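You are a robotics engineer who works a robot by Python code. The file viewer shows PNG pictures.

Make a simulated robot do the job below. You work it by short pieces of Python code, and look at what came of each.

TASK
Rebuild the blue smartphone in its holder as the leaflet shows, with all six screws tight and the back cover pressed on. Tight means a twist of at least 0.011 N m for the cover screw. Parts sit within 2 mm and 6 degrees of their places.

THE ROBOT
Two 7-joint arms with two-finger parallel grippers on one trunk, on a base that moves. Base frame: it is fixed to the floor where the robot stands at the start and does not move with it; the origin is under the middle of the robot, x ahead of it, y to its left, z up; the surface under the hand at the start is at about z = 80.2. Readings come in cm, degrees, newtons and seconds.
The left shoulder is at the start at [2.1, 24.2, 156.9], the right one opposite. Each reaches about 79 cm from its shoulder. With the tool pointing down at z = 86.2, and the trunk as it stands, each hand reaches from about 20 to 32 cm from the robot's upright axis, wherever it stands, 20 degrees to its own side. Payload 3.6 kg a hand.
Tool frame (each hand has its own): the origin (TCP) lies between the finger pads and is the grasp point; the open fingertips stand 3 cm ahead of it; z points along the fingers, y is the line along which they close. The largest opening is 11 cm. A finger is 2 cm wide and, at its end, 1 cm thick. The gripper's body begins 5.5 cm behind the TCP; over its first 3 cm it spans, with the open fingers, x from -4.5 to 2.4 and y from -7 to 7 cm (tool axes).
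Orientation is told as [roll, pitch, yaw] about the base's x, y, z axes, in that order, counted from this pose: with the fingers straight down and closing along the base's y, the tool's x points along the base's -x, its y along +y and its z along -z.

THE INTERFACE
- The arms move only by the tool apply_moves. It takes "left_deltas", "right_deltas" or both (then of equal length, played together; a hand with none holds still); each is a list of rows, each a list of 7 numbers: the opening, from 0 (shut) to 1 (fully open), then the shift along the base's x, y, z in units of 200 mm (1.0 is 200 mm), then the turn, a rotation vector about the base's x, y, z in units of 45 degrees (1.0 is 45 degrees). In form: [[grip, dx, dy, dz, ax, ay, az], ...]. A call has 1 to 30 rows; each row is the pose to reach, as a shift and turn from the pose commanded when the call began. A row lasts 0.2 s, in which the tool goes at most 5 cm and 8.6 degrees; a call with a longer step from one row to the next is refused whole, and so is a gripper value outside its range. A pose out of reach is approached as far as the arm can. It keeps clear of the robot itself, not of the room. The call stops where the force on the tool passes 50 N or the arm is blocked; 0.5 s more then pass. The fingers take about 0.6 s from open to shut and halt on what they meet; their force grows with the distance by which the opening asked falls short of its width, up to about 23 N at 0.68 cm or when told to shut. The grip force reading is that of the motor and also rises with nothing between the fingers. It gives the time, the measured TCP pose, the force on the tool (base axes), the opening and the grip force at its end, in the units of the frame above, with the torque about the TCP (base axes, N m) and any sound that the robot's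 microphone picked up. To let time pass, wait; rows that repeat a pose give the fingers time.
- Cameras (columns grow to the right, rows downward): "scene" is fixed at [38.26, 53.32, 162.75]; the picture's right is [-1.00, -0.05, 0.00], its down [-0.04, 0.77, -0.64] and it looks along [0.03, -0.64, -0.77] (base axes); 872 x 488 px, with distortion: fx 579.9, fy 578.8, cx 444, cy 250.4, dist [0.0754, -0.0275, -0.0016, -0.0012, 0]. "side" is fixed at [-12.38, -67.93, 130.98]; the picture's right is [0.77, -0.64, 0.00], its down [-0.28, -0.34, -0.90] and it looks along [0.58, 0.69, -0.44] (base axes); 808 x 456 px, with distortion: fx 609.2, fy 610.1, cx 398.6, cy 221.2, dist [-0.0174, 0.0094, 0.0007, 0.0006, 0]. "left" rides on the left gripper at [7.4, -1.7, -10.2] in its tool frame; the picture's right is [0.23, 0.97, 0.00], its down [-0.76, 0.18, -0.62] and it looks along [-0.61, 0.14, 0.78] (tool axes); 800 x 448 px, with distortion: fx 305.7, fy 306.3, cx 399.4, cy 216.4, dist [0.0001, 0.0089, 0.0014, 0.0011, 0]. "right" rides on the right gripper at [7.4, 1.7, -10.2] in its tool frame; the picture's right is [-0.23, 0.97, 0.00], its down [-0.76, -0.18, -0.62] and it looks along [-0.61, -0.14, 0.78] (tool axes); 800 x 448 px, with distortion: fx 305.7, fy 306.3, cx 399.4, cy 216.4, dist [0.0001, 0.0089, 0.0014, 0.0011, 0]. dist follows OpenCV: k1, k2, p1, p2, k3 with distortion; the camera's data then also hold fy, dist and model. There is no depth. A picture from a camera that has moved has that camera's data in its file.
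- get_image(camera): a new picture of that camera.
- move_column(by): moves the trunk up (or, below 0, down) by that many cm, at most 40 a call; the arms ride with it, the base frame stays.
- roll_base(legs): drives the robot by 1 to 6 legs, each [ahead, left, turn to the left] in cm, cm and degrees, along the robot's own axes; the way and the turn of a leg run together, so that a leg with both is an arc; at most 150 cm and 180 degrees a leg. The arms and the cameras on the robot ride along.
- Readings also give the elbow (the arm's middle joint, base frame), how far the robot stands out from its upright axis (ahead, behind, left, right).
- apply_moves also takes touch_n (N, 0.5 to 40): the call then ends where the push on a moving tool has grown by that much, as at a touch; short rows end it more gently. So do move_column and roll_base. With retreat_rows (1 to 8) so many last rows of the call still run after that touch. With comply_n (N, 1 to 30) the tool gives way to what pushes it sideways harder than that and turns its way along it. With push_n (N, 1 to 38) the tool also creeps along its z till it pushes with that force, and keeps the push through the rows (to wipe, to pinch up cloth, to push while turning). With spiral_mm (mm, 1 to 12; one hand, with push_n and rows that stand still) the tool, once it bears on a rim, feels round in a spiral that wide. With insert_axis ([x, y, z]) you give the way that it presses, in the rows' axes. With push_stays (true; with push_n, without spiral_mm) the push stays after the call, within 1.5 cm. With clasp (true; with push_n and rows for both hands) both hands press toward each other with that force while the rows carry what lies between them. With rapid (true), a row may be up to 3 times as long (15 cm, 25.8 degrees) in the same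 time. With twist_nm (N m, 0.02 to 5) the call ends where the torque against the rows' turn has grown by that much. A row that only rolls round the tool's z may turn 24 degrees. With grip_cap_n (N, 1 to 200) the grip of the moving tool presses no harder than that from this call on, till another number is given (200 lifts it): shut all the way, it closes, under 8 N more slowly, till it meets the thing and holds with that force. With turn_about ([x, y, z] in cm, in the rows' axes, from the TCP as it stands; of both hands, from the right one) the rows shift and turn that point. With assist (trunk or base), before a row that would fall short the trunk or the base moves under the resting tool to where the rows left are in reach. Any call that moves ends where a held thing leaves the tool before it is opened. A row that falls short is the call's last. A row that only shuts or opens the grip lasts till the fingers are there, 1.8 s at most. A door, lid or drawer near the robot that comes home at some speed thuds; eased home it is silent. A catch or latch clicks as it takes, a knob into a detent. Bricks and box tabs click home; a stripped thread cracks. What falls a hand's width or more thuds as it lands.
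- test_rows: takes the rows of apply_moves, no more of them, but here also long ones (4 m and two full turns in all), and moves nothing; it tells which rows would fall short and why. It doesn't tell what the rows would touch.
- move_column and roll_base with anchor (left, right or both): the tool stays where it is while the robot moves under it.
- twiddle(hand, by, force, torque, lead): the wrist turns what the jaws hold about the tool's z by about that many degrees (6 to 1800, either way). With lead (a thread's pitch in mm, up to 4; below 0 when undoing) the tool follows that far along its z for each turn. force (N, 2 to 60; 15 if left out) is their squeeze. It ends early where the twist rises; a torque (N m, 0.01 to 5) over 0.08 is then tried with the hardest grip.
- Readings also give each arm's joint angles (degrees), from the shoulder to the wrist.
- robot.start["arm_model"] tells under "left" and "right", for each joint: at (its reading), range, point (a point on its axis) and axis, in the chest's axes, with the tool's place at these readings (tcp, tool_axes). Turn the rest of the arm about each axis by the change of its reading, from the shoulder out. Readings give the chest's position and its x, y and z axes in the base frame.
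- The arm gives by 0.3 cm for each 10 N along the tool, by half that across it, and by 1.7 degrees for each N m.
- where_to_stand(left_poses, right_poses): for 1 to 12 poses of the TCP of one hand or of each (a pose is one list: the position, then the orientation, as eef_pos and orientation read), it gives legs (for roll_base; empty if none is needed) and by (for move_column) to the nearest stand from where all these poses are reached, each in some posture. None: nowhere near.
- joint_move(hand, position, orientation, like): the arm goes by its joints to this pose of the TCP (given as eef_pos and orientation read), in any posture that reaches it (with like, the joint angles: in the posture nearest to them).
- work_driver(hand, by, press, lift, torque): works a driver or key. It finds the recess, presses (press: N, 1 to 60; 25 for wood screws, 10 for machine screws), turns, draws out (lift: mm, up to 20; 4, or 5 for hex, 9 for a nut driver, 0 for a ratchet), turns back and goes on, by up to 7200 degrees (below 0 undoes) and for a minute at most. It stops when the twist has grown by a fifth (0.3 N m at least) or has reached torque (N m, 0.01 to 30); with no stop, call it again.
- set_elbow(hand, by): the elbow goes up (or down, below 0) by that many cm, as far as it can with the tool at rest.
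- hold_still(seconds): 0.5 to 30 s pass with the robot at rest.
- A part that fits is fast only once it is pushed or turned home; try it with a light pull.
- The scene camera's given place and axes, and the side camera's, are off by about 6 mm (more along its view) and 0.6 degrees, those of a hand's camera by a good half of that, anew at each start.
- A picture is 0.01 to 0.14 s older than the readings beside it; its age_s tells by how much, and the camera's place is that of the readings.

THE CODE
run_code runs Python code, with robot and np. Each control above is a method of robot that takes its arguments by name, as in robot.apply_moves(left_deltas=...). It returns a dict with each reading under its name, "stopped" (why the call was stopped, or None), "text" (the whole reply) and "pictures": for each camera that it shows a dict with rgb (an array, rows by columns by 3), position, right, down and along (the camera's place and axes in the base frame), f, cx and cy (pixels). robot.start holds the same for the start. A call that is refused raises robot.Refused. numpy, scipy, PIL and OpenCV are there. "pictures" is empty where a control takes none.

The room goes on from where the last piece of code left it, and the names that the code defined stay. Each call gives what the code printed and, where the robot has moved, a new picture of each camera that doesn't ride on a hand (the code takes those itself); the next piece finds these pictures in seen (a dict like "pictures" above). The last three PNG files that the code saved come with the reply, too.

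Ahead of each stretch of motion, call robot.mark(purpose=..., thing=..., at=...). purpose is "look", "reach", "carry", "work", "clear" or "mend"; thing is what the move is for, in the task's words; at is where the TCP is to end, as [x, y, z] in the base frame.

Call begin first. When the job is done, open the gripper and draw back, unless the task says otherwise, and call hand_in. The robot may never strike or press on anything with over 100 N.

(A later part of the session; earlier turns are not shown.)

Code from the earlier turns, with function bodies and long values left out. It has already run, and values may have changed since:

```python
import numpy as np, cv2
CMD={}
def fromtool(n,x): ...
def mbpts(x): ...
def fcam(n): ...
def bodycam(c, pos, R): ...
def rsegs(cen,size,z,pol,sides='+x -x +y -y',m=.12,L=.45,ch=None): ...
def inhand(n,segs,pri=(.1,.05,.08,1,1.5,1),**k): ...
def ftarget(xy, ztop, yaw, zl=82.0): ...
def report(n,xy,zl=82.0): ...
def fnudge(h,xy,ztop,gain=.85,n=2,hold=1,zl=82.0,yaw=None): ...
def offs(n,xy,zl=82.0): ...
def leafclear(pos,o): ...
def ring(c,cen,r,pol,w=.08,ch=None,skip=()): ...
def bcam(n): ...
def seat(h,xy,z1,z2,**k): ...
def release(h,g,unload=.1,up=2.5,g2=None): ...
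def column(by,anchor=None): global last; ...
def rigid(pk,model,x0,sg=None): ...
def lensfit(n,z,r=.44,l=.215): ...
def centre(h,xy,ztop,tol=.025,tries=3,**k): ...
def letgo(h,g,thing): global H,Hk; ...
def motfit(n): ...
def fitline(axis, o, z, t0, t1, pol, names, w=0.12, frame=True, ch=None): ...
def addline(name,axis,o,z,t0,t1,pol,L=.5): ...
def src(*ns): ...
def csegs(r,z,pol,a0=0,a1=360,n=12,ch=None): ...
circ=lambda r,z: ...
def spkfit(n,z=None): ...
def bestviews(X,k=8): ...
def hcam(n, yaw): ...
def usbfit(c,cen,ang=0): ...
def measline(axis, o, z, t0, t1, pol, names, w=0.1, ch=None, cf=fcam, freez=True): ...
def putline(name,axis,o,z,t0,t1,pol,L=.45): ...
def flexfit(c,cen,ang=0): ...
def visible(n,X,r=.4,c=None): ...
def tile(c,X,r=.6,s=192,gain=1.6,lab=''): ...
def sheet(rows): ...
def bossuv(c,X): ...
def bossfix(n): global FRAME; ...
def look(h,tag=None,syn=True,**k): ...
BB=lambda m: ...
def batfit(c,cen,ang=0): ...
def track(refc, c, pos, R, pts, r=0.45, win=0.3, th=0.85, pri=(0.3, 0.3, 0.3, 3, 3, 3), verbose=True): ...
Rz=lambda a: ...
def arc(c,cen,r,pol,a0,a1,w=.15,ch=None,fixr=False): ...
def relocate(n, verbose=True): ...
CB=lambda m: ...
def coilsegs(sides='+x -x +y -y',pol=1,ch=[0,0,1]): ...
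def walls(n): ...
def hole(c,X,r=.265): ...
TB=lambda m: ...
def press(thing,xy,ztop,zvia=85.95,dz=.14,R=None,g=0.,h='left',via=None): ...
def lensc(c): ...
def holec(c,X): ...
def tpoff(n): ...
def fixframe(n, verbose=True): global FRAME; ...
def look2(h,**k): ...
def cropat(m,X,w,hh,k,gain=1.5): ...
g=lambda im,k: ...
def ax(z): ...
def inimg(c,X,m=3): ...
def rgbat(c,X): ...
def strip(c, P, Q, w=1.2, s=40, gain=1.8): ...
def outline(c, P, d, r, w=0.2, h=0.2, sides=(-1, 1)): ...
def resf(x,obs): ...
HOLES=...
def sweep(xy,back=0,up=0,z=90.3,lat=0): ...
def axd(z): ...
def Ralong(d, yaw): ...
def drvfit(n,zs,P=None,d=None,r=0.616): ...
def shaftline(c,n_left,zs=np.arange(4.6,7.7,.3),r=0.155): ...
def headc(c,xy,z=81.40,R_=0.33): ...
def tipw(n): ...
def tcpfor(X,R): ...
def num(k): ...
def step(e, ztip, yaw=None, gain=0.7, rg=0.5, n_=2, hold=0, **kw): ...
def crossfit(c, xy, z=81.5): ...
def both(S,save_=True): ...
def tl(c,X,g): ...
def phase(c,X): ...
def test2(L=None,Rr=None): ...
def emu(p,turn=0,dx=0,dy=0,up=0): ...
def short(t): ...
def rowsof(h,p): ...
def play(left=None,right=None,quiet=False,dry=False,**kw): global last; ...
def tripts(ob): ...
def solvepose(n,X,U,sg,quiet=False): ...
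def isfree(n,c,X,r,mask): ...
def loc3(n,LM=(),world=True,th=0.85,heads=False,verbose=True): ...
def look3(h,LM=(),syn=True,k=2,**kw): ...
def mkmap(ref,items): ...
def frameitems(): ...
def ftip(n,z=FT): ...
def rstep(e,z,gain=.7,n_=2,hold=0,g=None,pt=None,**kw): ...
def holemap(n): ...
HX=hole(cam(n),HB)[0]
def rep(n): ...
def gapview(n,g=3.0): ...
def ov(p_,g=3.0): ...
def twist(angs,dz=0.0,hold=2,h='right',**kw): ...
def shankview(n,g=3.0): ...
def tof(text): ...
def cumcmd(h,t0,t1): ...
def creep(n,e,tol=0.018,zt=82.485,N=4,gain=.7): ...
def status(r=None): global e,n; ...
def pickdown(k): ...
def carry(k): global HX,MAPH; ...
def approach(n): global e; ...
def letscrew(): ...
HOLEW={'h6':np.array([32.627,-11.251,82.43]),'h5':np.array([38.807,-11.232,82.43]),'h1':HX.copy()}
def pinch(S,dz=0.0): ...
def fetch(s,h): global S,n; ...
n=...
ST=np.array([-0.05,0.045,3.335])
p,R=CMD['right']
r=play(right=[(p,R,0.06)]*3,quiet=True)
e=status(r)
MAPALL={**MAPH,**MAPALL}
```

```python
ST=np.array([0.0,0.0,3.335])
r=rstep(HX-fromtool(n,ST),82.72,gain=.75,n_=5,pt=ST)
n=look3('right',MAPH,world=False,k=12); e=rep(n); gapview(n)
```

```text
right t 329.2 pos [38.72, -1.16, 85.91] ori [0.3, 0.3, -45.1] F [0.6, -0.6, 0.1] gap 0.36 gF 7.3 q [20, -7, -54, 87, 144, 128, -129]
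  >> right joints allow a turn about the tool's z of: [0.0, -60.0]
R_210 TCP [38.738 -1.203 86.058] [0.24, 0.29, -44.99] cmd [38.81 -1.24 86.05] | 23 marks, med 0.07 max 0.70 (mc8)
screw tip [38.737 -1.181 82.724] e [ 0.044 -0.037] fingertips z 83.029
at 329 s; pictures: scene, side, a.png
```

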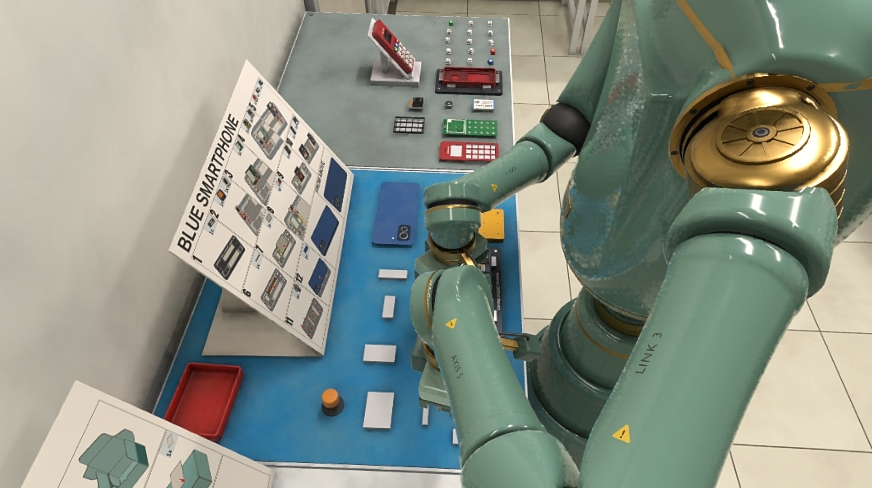

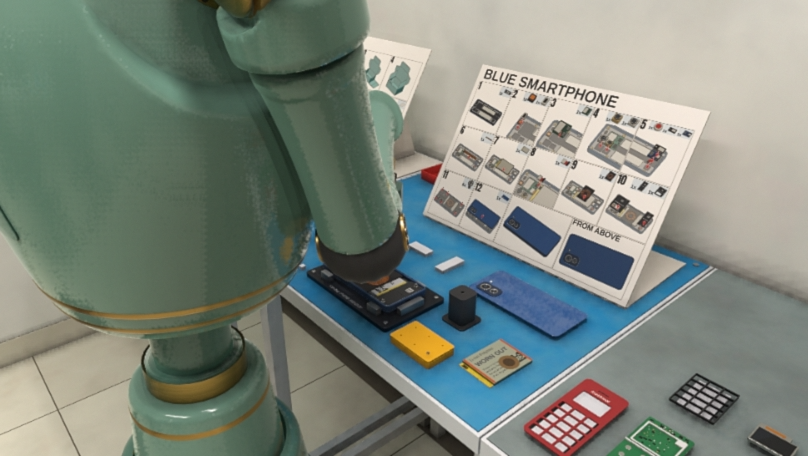

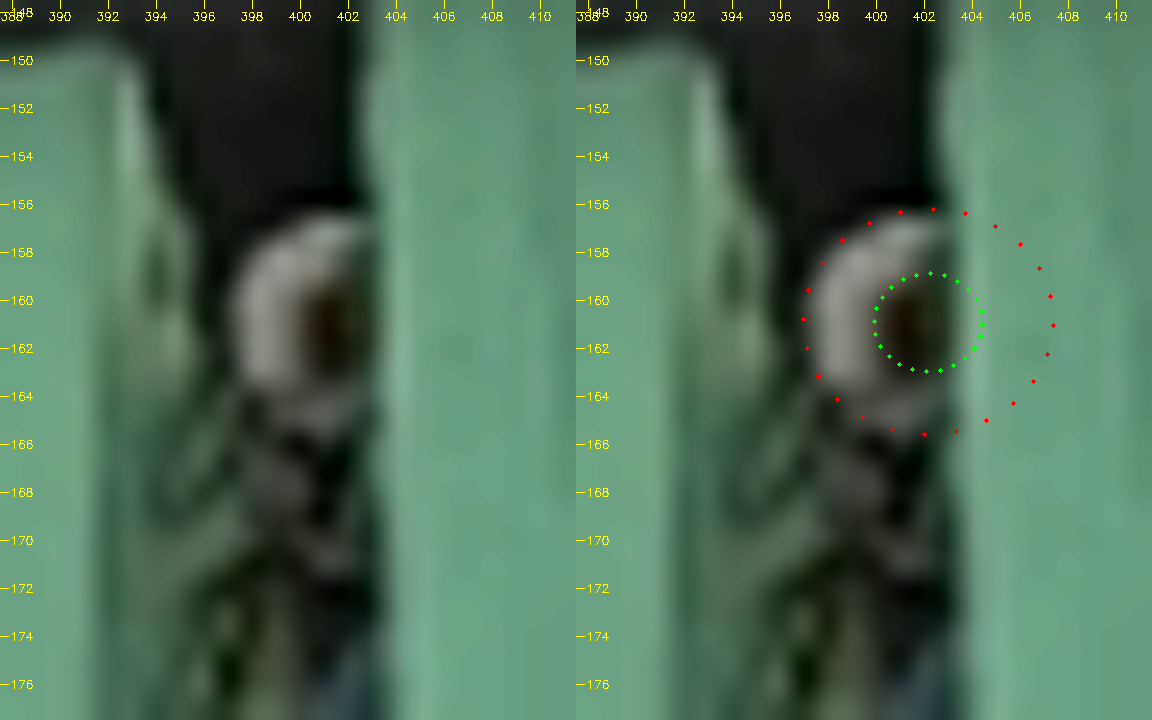

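```python
ST=np.array([-0.02,0.0,3.335])
r=rstep(HX-fromtool(n,ST),82.53,gain=.7,n_=2,pt=ST,quiet=True); e=status()
```

```text
screw tip [38.736 -1.258 82.548] e [0.045 0.04 ] fingertips z 82.853
at 330 s; pictures: scene, side, a.png
```

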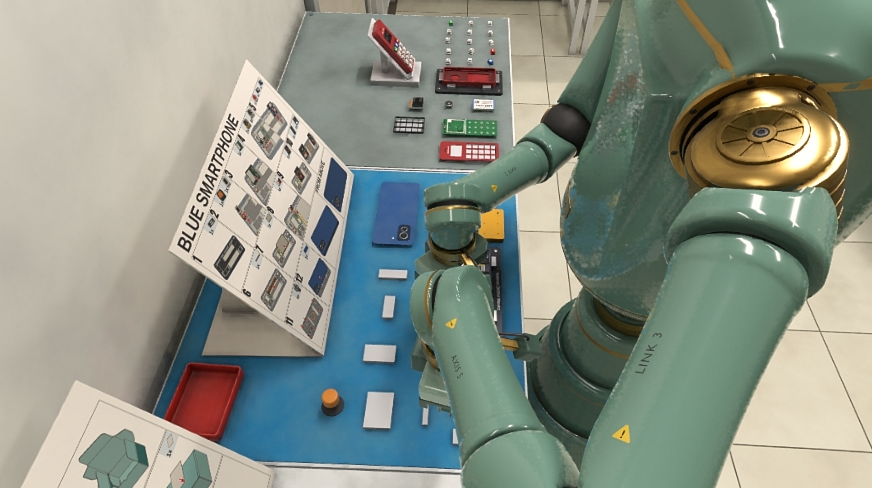

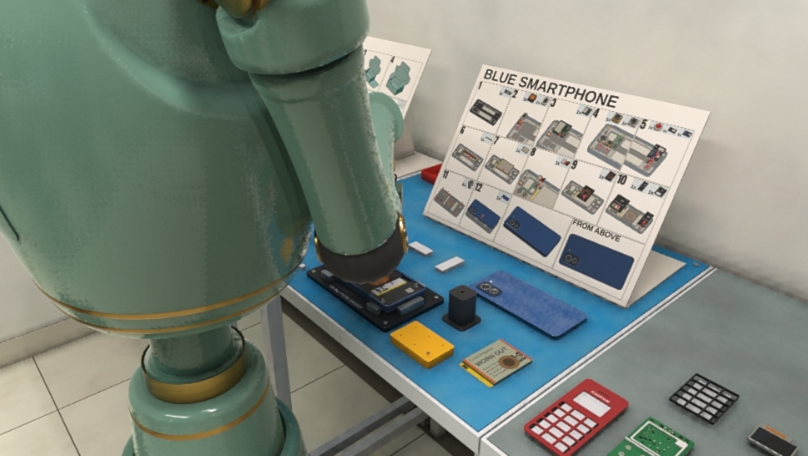

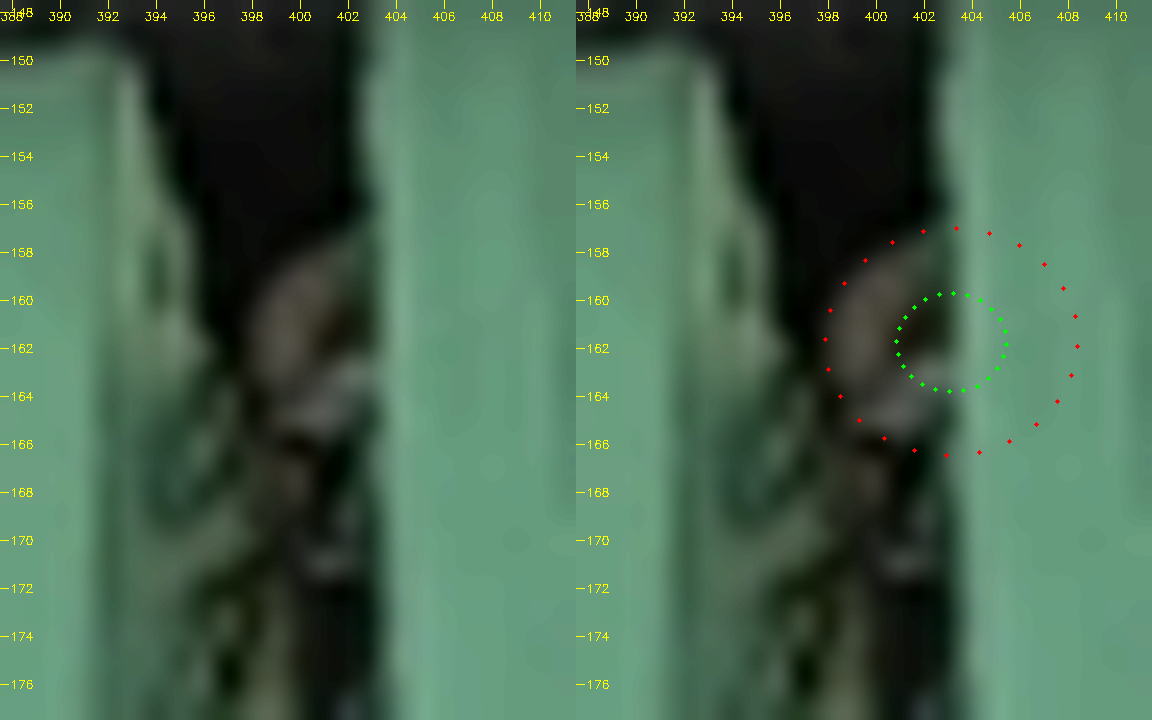

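```python
r=rstep(e,82.50,gain=.7,n_=2,pt=ST,quiet=True); e=status(); print(r['right_force'])
```

```text
screw tip [38.805 -1.236 82.569] e [-0.024  0.018] fingertips z 82.875
[0.2, 0.4, -0.3]
at 331 s; pictures: scene, side, a.png
```

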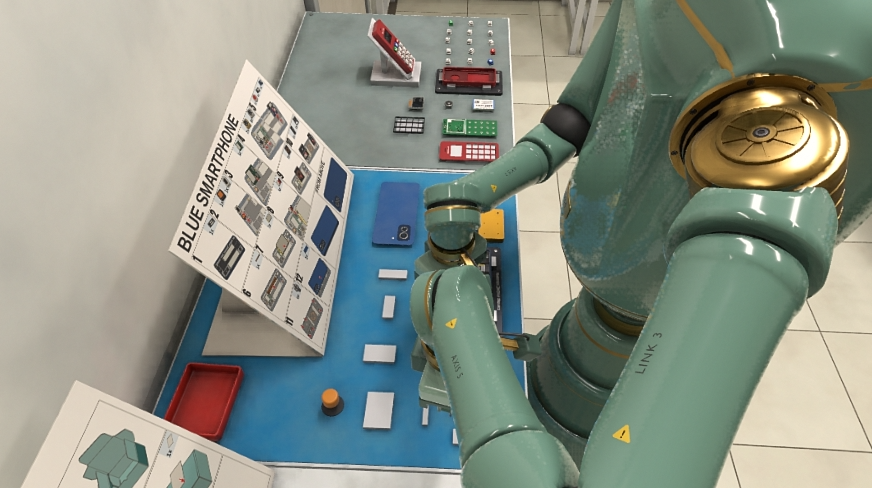

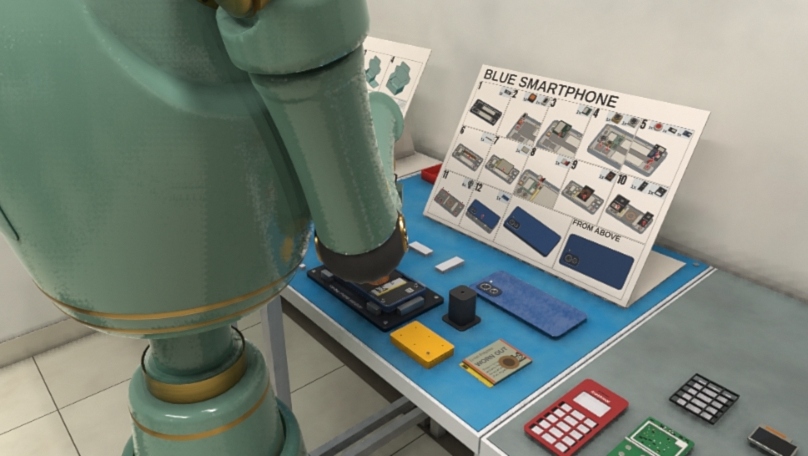

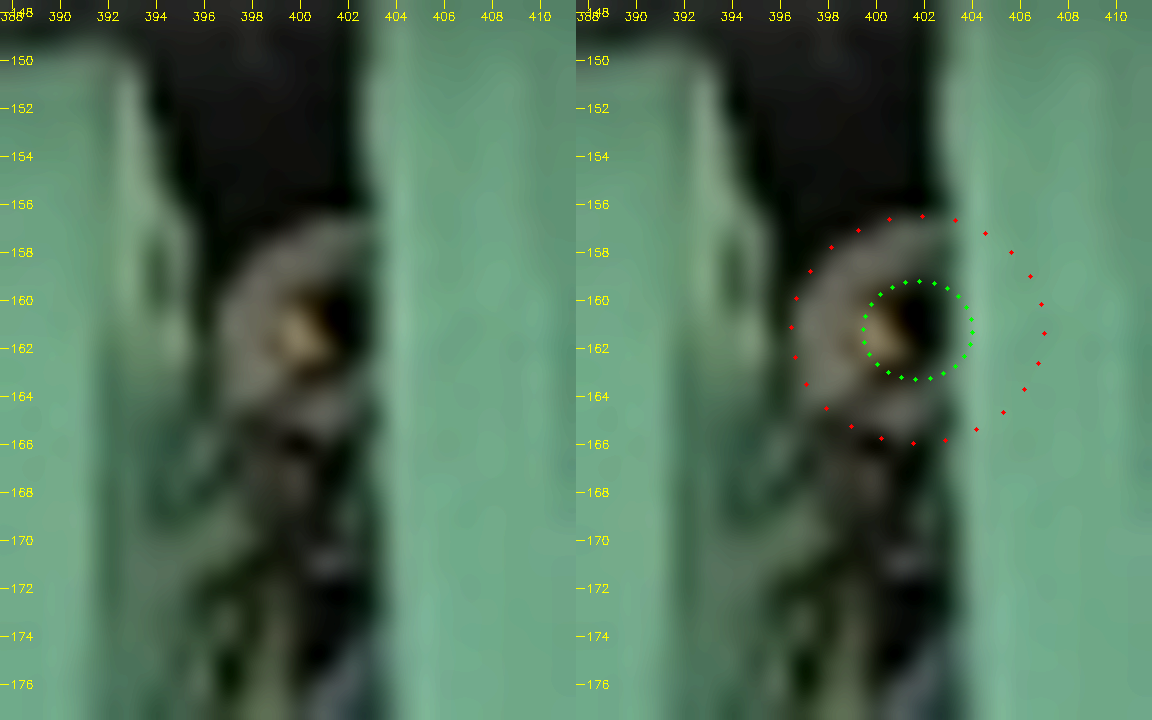

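```python
ST=np.array([-0.04,0.01,3.335]); e=rep(n)
robot.mark(purpose='work',thing='set the screw into its hole',at=(HX+[0,0,3.2]).round(2).tolist())
r=rstep(e,82.42,gain=.6,n_=3,pt=ST,hold=2,quiet=True); e=status(r)
```

```text
screw tip [38.826 -1.243 82.569] e [-0.045  0.025] fingertips z 82.875
screw tip [38.764 -1.181 82.456] e [ 0.016 -0.037] fingertips z 82.762
     mean F [0.5, 0.13, 0.29] gap 0.36
at 332 s; pictures: scene, side, a.png
```

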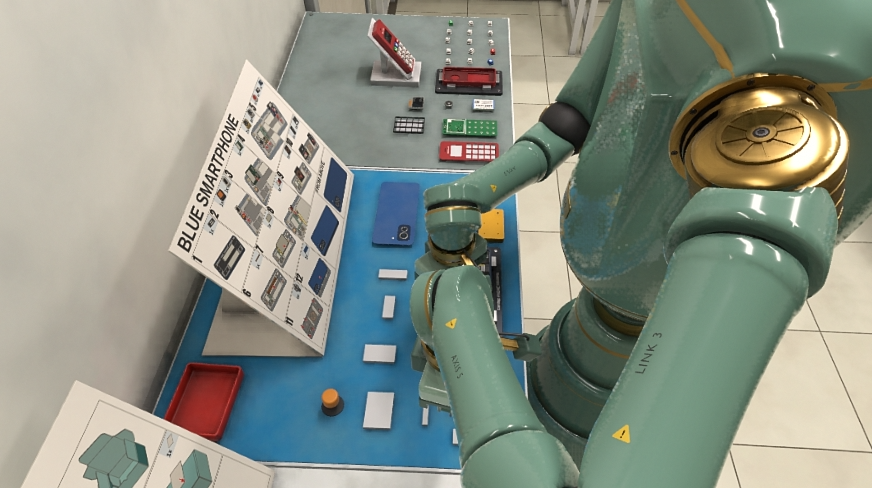

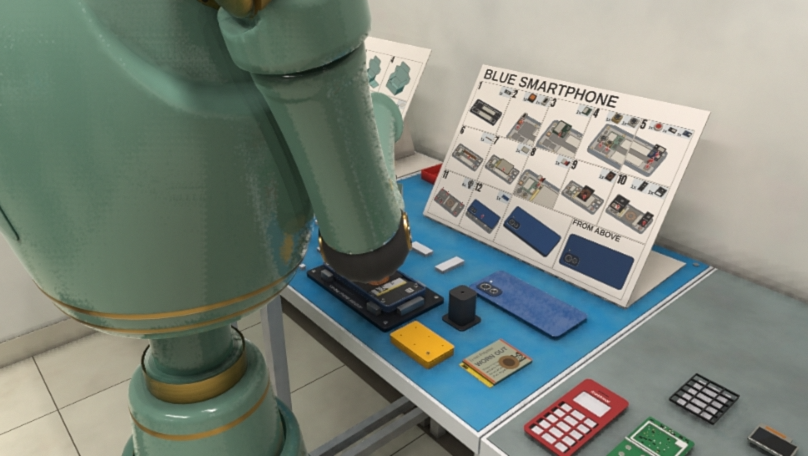

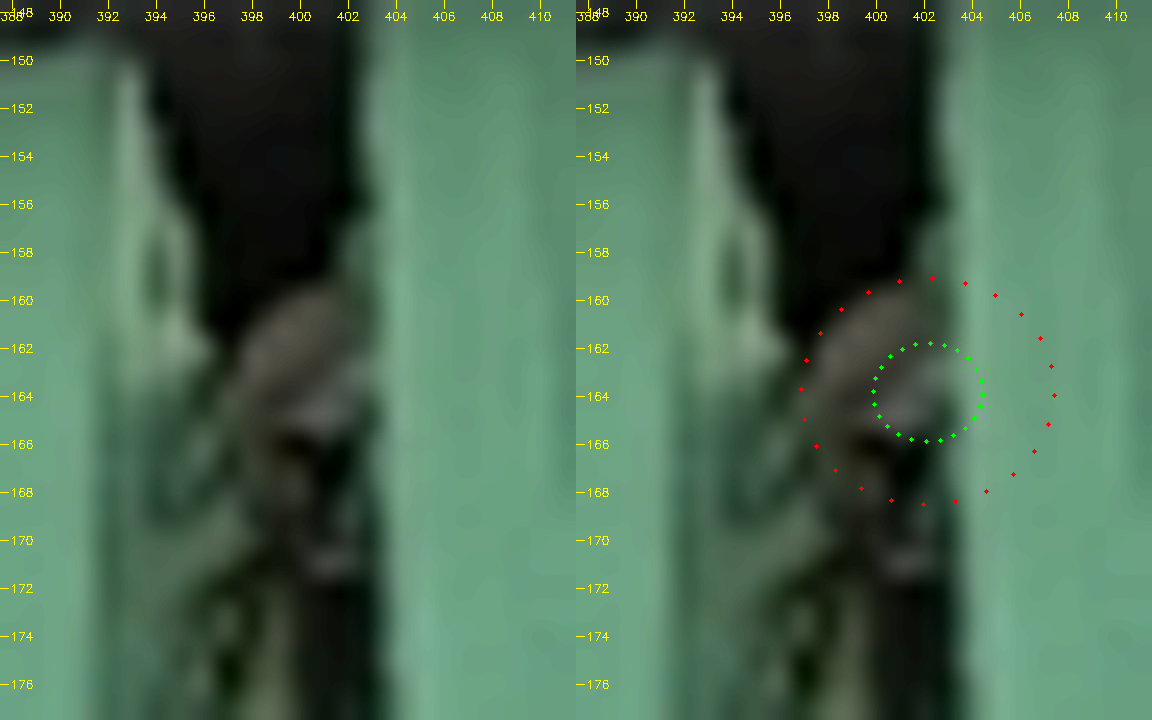

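```python
r=rstep(e,82.345,gain=.5,n_=2,pt=ST,hold=2,quiet=True); e=status(r)
```

```text
screw tip [38.794 -1.184 82.363] e [-0.014 -0.034] fingertips z 82.668
     mean F [0.92, -0.41, 3.44] gap 0.36
at 333 s; pictures: scene, side, a.png
```

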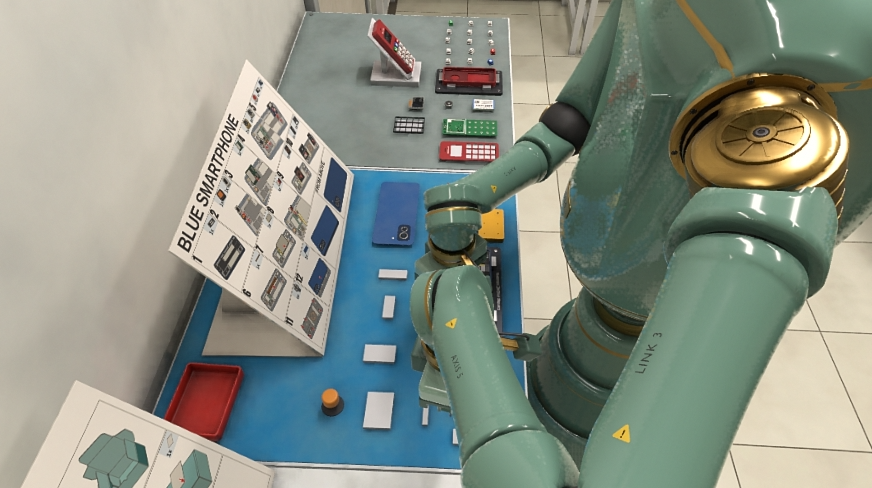

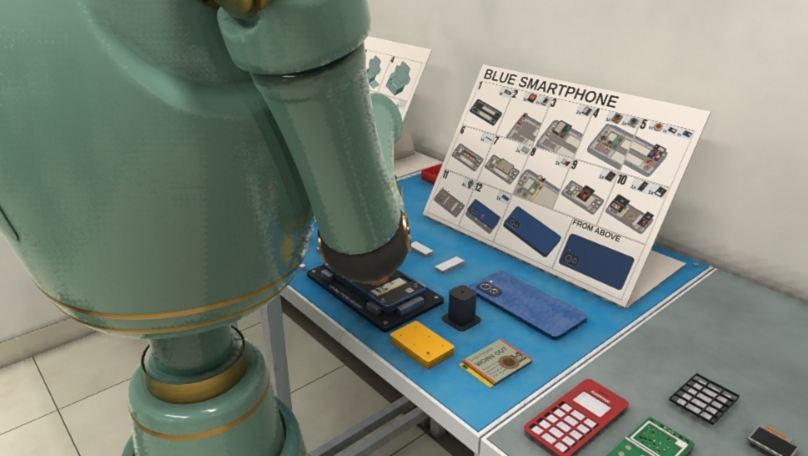

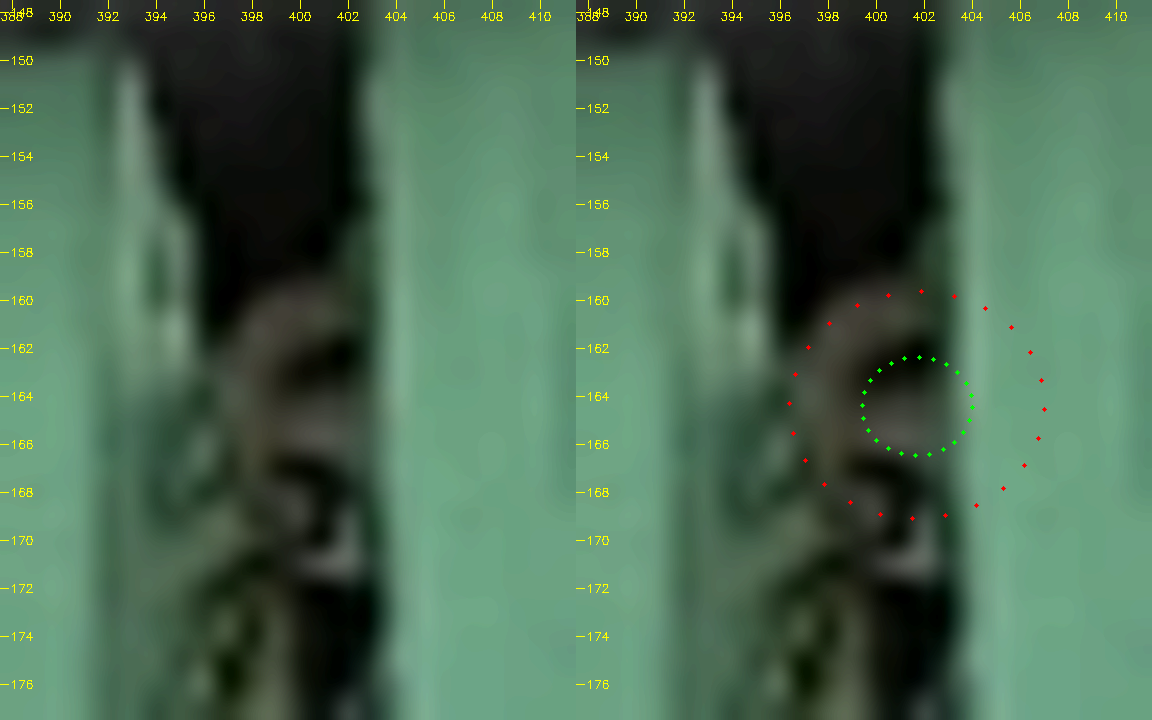

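```python
p,R=CMD['right']; robot.mark(purpose='clear',thing='screw',at=p.round(2).tolist())
r=play(right=[(p,R,0.06)]*3,quiet=True); e=status(r); gapview(n,3.0)
```

```text
screw tip [38.765 -1.163 82.347] e [ 0.015 -0.055] fingertips z 82.652
     mean F [-0.25, -1.01, 4.07] gap 0.73
at 334 s; pictures: scene, side, a.png
```

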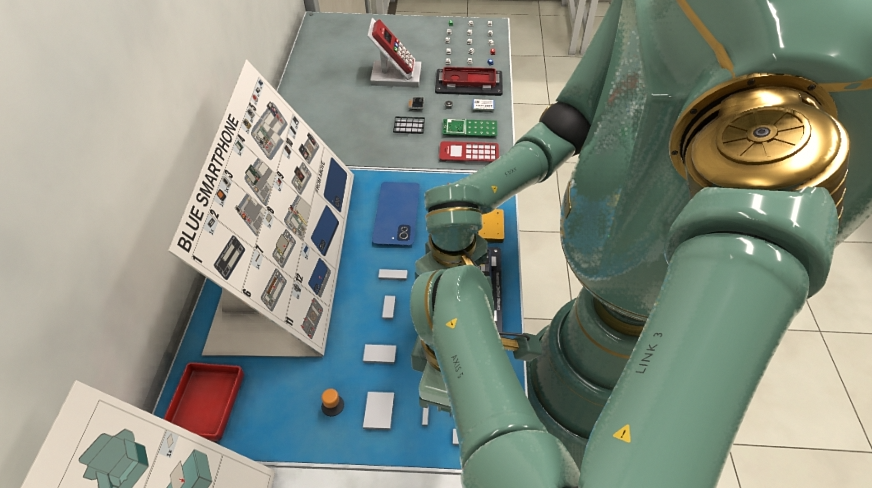

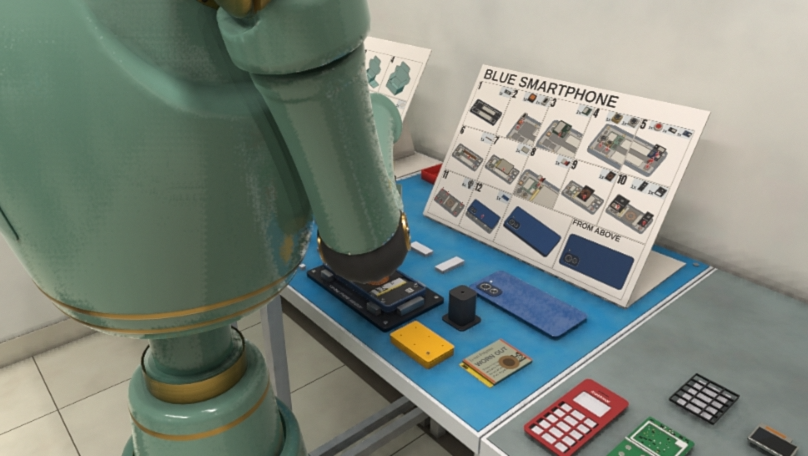

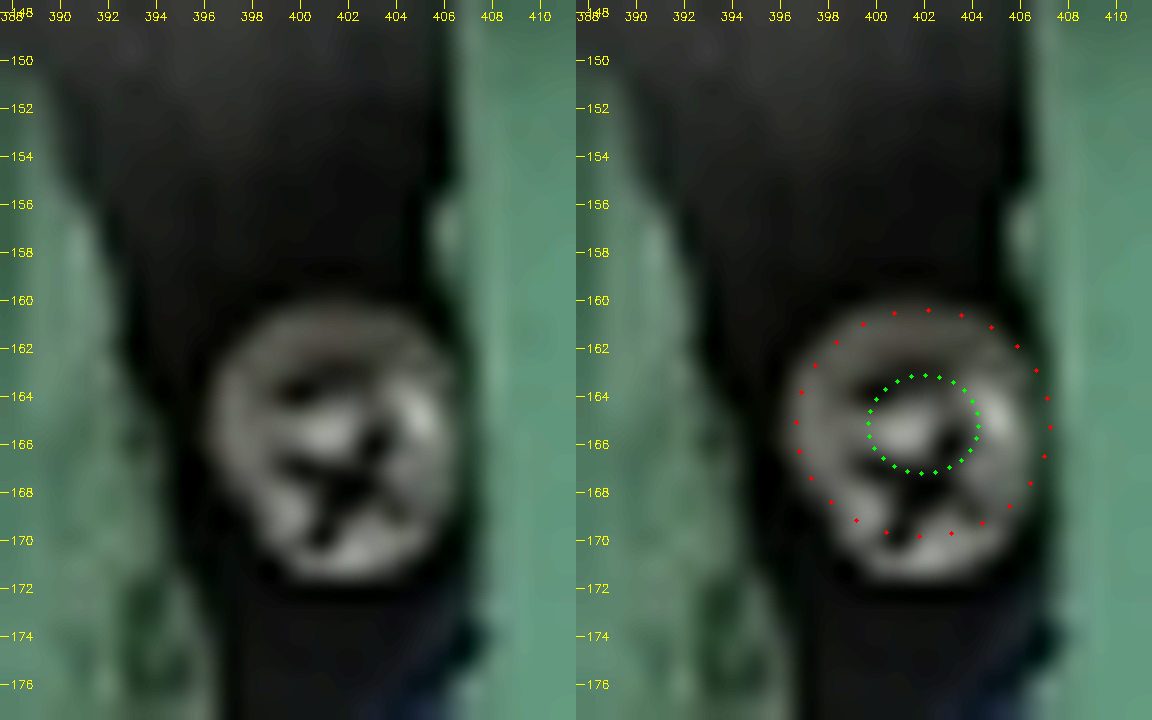

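```python
HOLEW['h3']=HX.copy(); MAPALL={**MAPALL,**MAPH}
fetch('s1','h4')
```

```text
right t 337.1 pos [30.51, -22.94, 84.87] ori [-0.1, 0.0, -45.1] F [-1.3, 0.2, 0.4] gap 0.72 gF 0.0 q [-3, 25, -37, 121, 152, 124, -140]
  >> right joints allow a turn about the tool's z of: [90.0, -40.0]
R_216 TCP [ 30.454 -22.858  84.78 ] [-0.14, -0.0, -45.03] cmd [ 30.36 -22.93  84.91] | 8 marks, med 0.45 max 1.72 (c8)
  head [ 30.355 -22.892  81.6  ] 0.6948858
  e [-0.094 -0.029 -0.15 ]
  tips [ 30.315 -22.887  81.374] screw in tool [-0.031  0.025  2.804] [0.9, -0.8, 1.6]
  right t 339.5 pos [30.3, -23.0, 84.5] ori [-0.1, 0.0, -45.1] F [-0.7, -0.1, 1.1] gap 0.33 gF 9.6 q [-4, 25, -36, 121, 152, 123, -140]
  >> left_mean force: [-0.09, 0.13, -0.21]
  >> right_mean force: [-0.53, -0.33, 0.97]
  >> right joints allow a turn about the tool's z of: [90.0, -40.0]
R_218 TCP [ 30.319 -22.893  84.399] [-0.1, -0.02, -45.02] cmd [ 30.32 -22.88  84.4 ] | 8 marks, med 0.65 max 1.50 (c8)
  tips [ 30.316 -22.897  81.369] screw in tool [-0.025  0.031  2.799]
  right t 342.1 pos [32.58, -1.5, 88.41] ori [-0.1, 0.3, -45.1] F [-0.7, 0.5, 0.2] gap 0.33 gF 9.9 q [15, -3, -61, 101, 135, 141, -131]
  >> right joints allow a turn about the tool's z of: [0.0, -70.0]
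R_219 TCP [32.596 -1.322 88.48 ] [-0.09, 0.24, -44.97] cmd [32.63 -1.2  88.46] | 29 marks, med 0.30 max 1.68 (mc6)
  hole [32.557 -1.208 82.43 ] 0.264 0.007 frame coords [32.519 -1.205 82.43 ]
  marks ['mhs1', 'mped1', 'mhs3', 'mc1', 'mc2', 'mc5', 'mc6', 'mt1', 'mt2', 'mt3', 'mt4', 'mt5', 'mhs4', 'mc10', 'mc11', 'mc12', 'qrT', 'ln1', 'baty4']
at 342 s; pictures: scene, side, c.png, a.png, b.png
```

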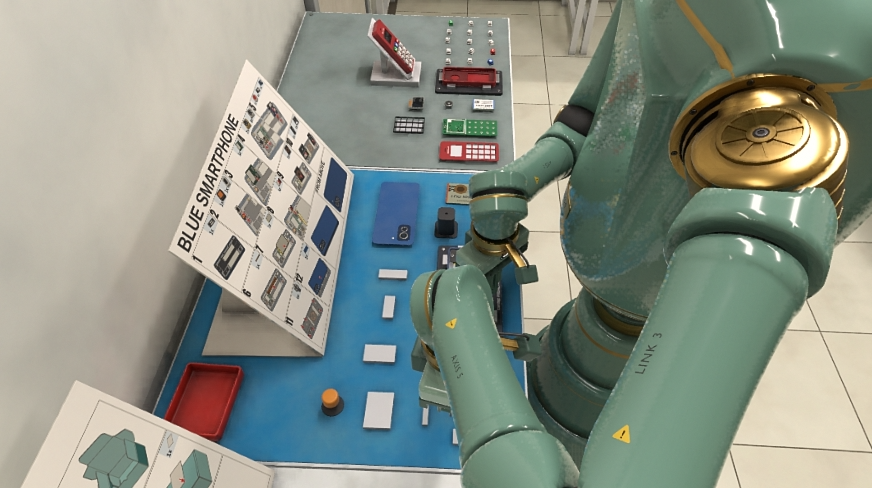

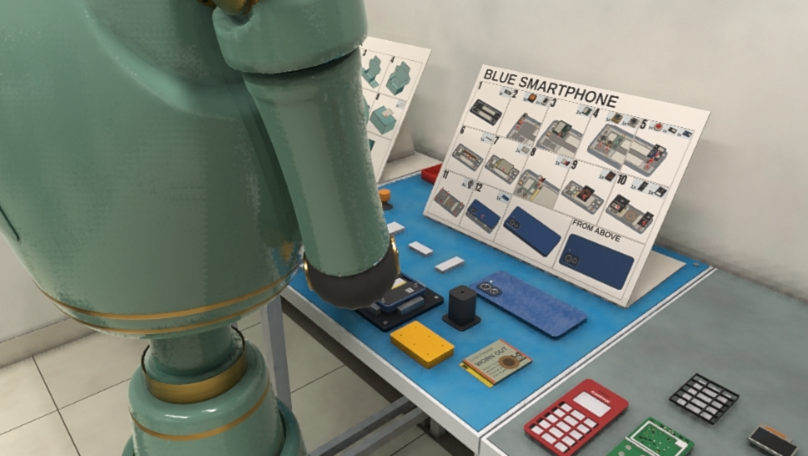

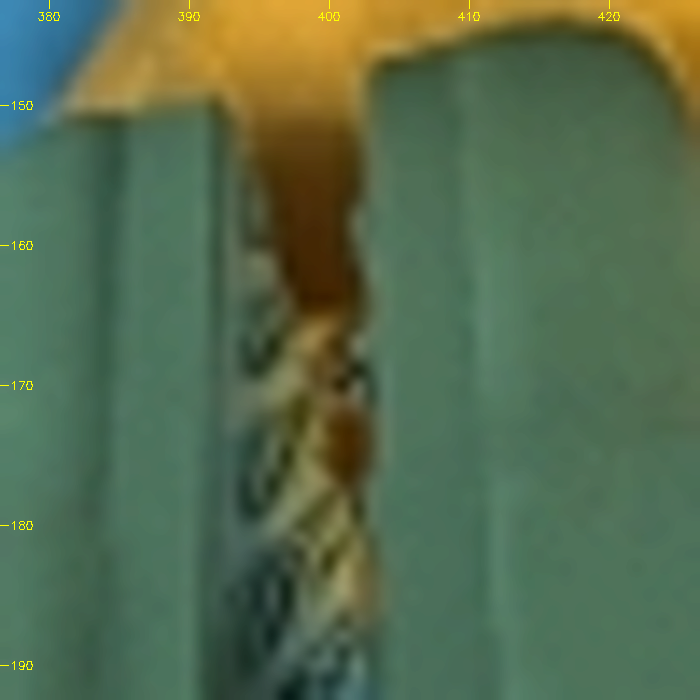

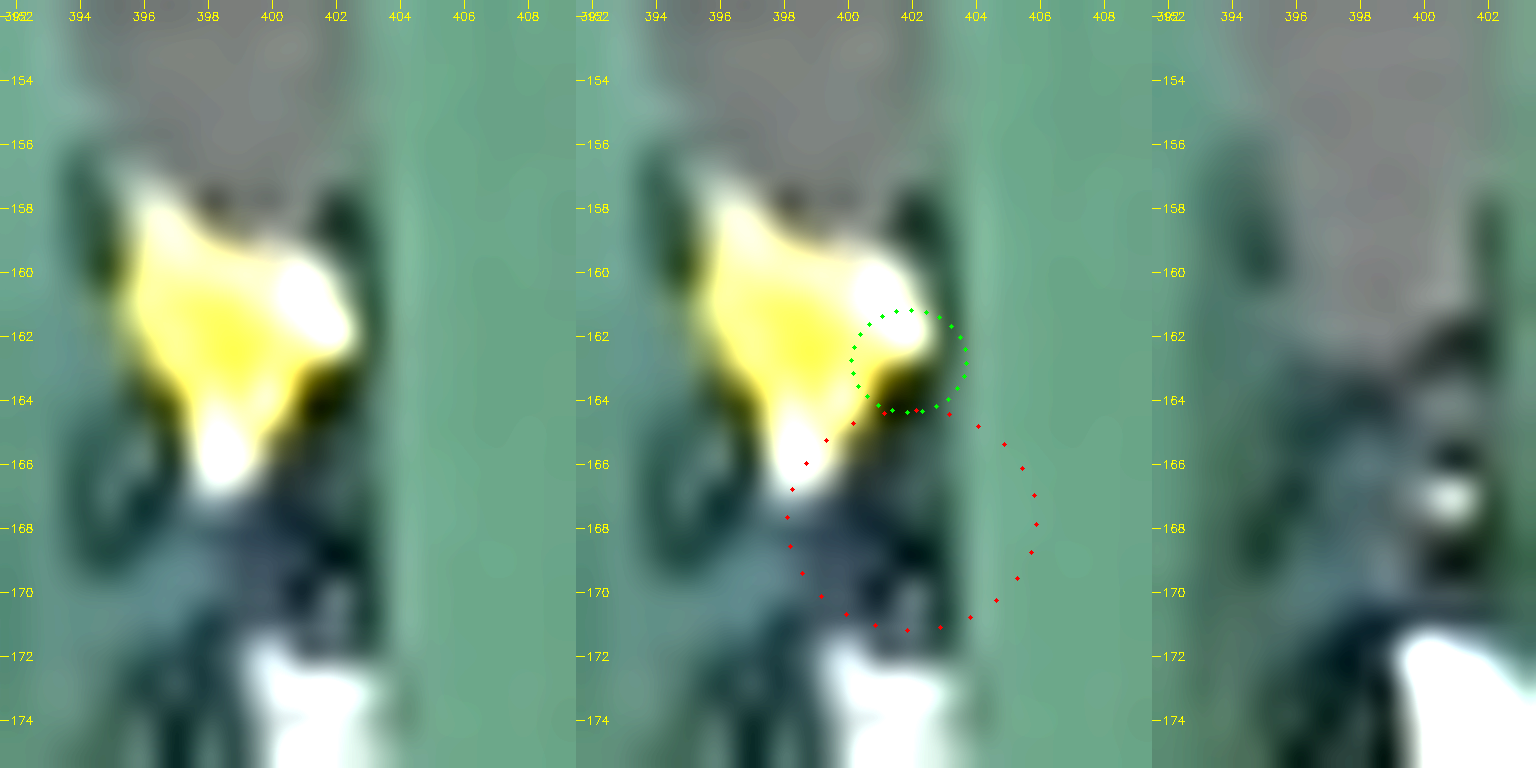

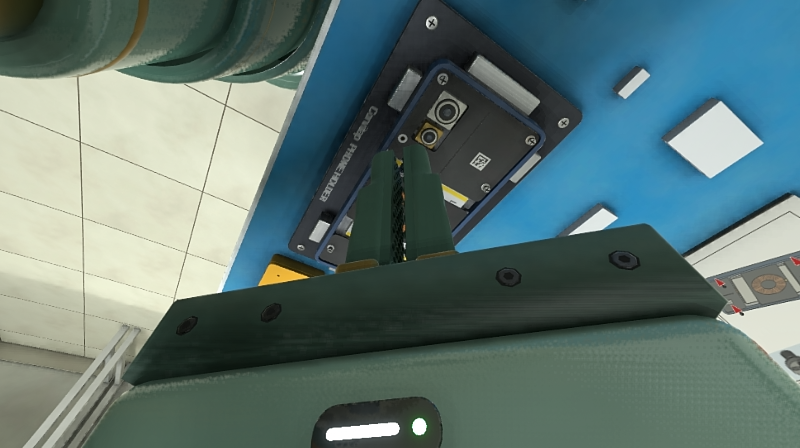

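```python
ST=np.array([-0.06,0.015,3.32])
r=rstep(HX-fromtool(n,ST),82.68,gain=.6,n_=5,pt=ST)
n=look3('right',MAPH,world=False); e=rep(n)
z=fromtool(n,ST)[2]
r=rstep(e,z+np.clip((82.50-z)*.8,-.3,0),gain=.7,n_=2,pt=ST,quiet=True); e=status(); print(r['right_force'])
```

```text
right t 343.3 pos [32.58, -1.16, 86.08] ori [0.0, 0.2, -45.0] F [-0.4, 0.7, -0.1] gap 0.33 gF 10.2 q [12, -4, -59, 97, 136, 133, -129]
  >> right joints allow a turn about the tool's z of: [0.0, -70.0]
R_220 TCP [32.544 -1.173 86.012] [-0.01, 0.2, -44.94] cmd [32.55 -1.24 86.  ] | 17 marks, med 0.11 max 0.83 (mc2)
screw tip [32.588 -1.197 82.692] e [-0.032 -0.011] fingertips z 82.982
screw tip [32.647 -1.271 82.545] e [-0.09   0.063] fingertips z 82.835
[-0.4, -0.7, 0.8]
at 344 s; pictures: scene, side, a.png
```

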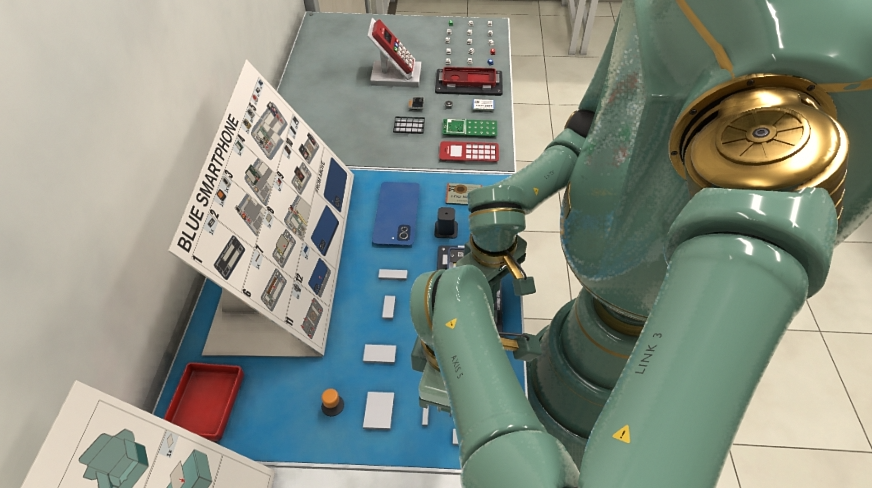

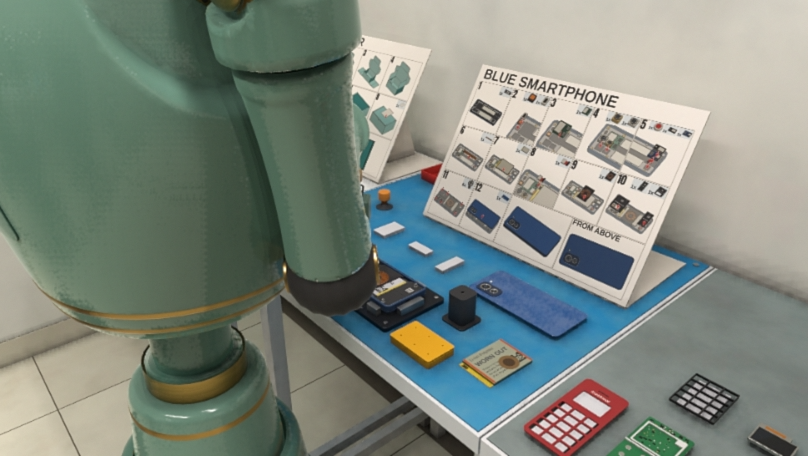

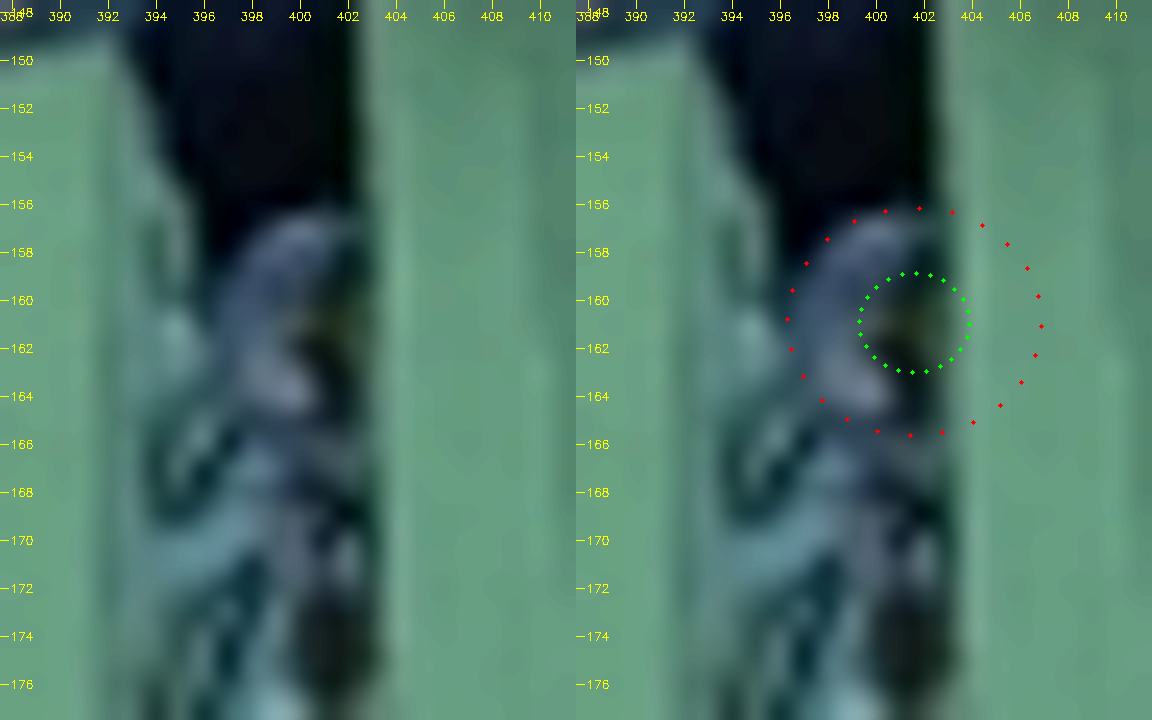

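```python
r=rstep(e,82.52,gain=.6,n_=2,pt=ST,quiet=True); e=status(); print(r['right_force'])
```

```text
screw tip [32.627 -1.247 82.542] e [-0.071  0.04 ] fingertips z 82.832
[-0.8, -0.5, 0.8]
at 345 s; pictures: scene, side, a.png
```

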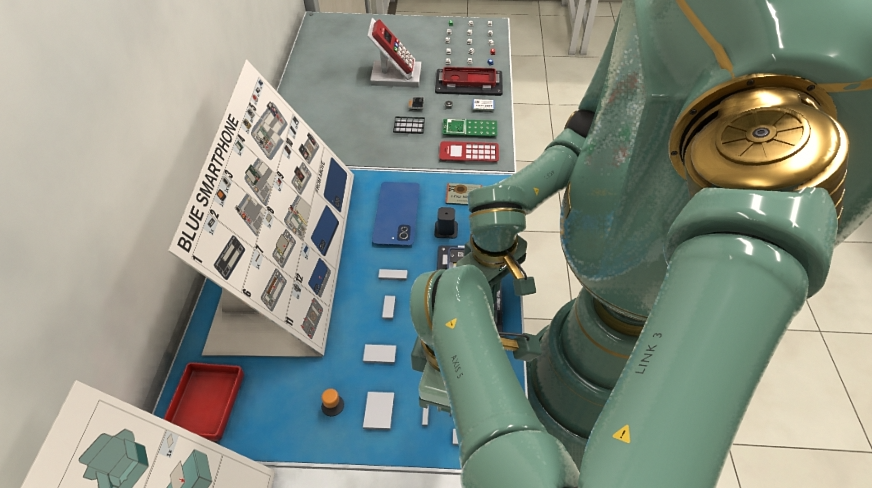

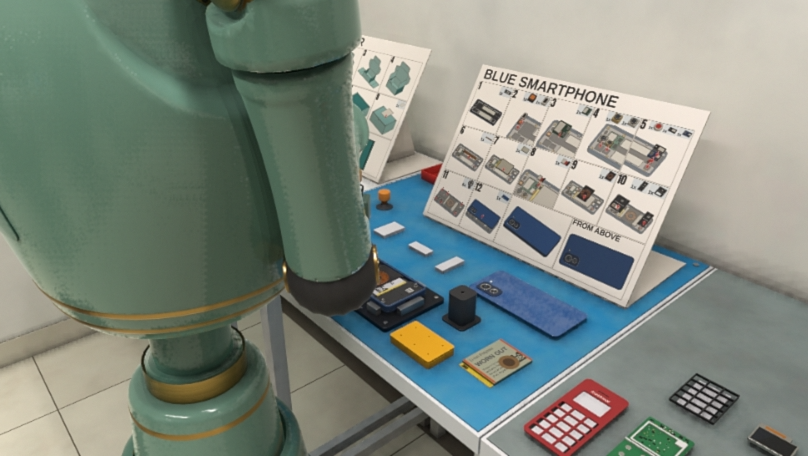

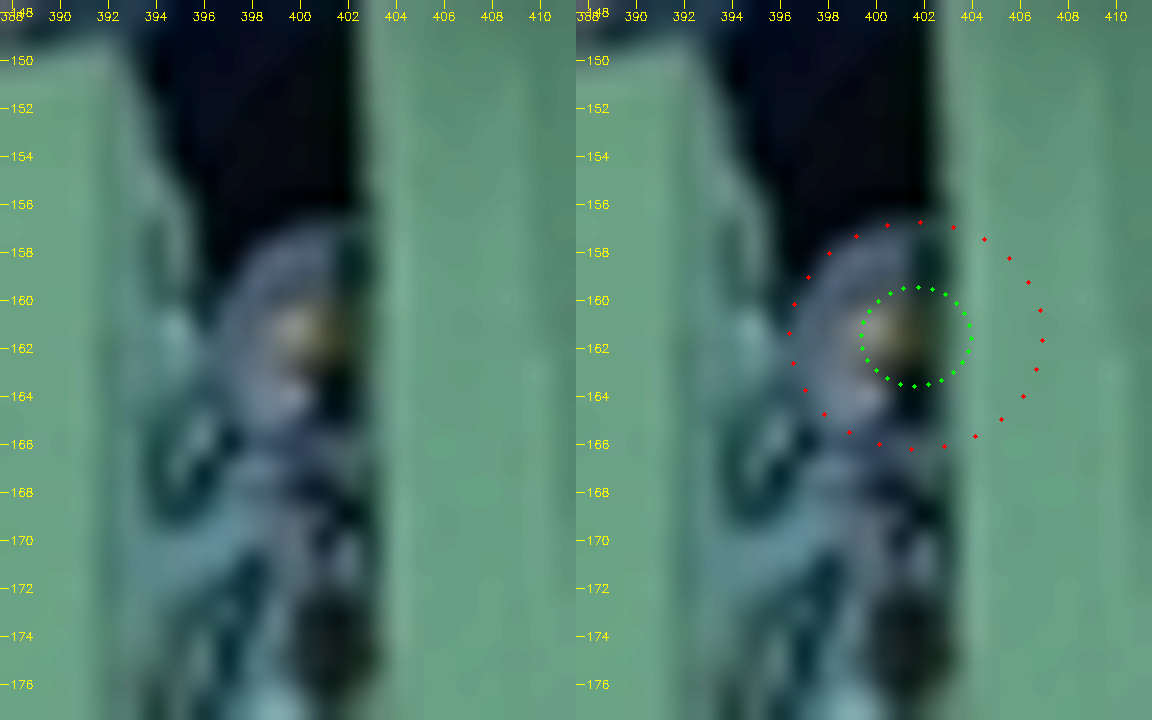

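```python
r=rstep(e,82.49,gain=.6,n_=2,pt=ST,quiet=True); e=status(); print(r['right_force'])
```

```text
screw tip [32.576 -1.219 82.473] e [-0.02   0.011] fingertips z 82.763
[0.1, 0.3, -0.2]
at 346 s; pictures: scene, side, a.png
```

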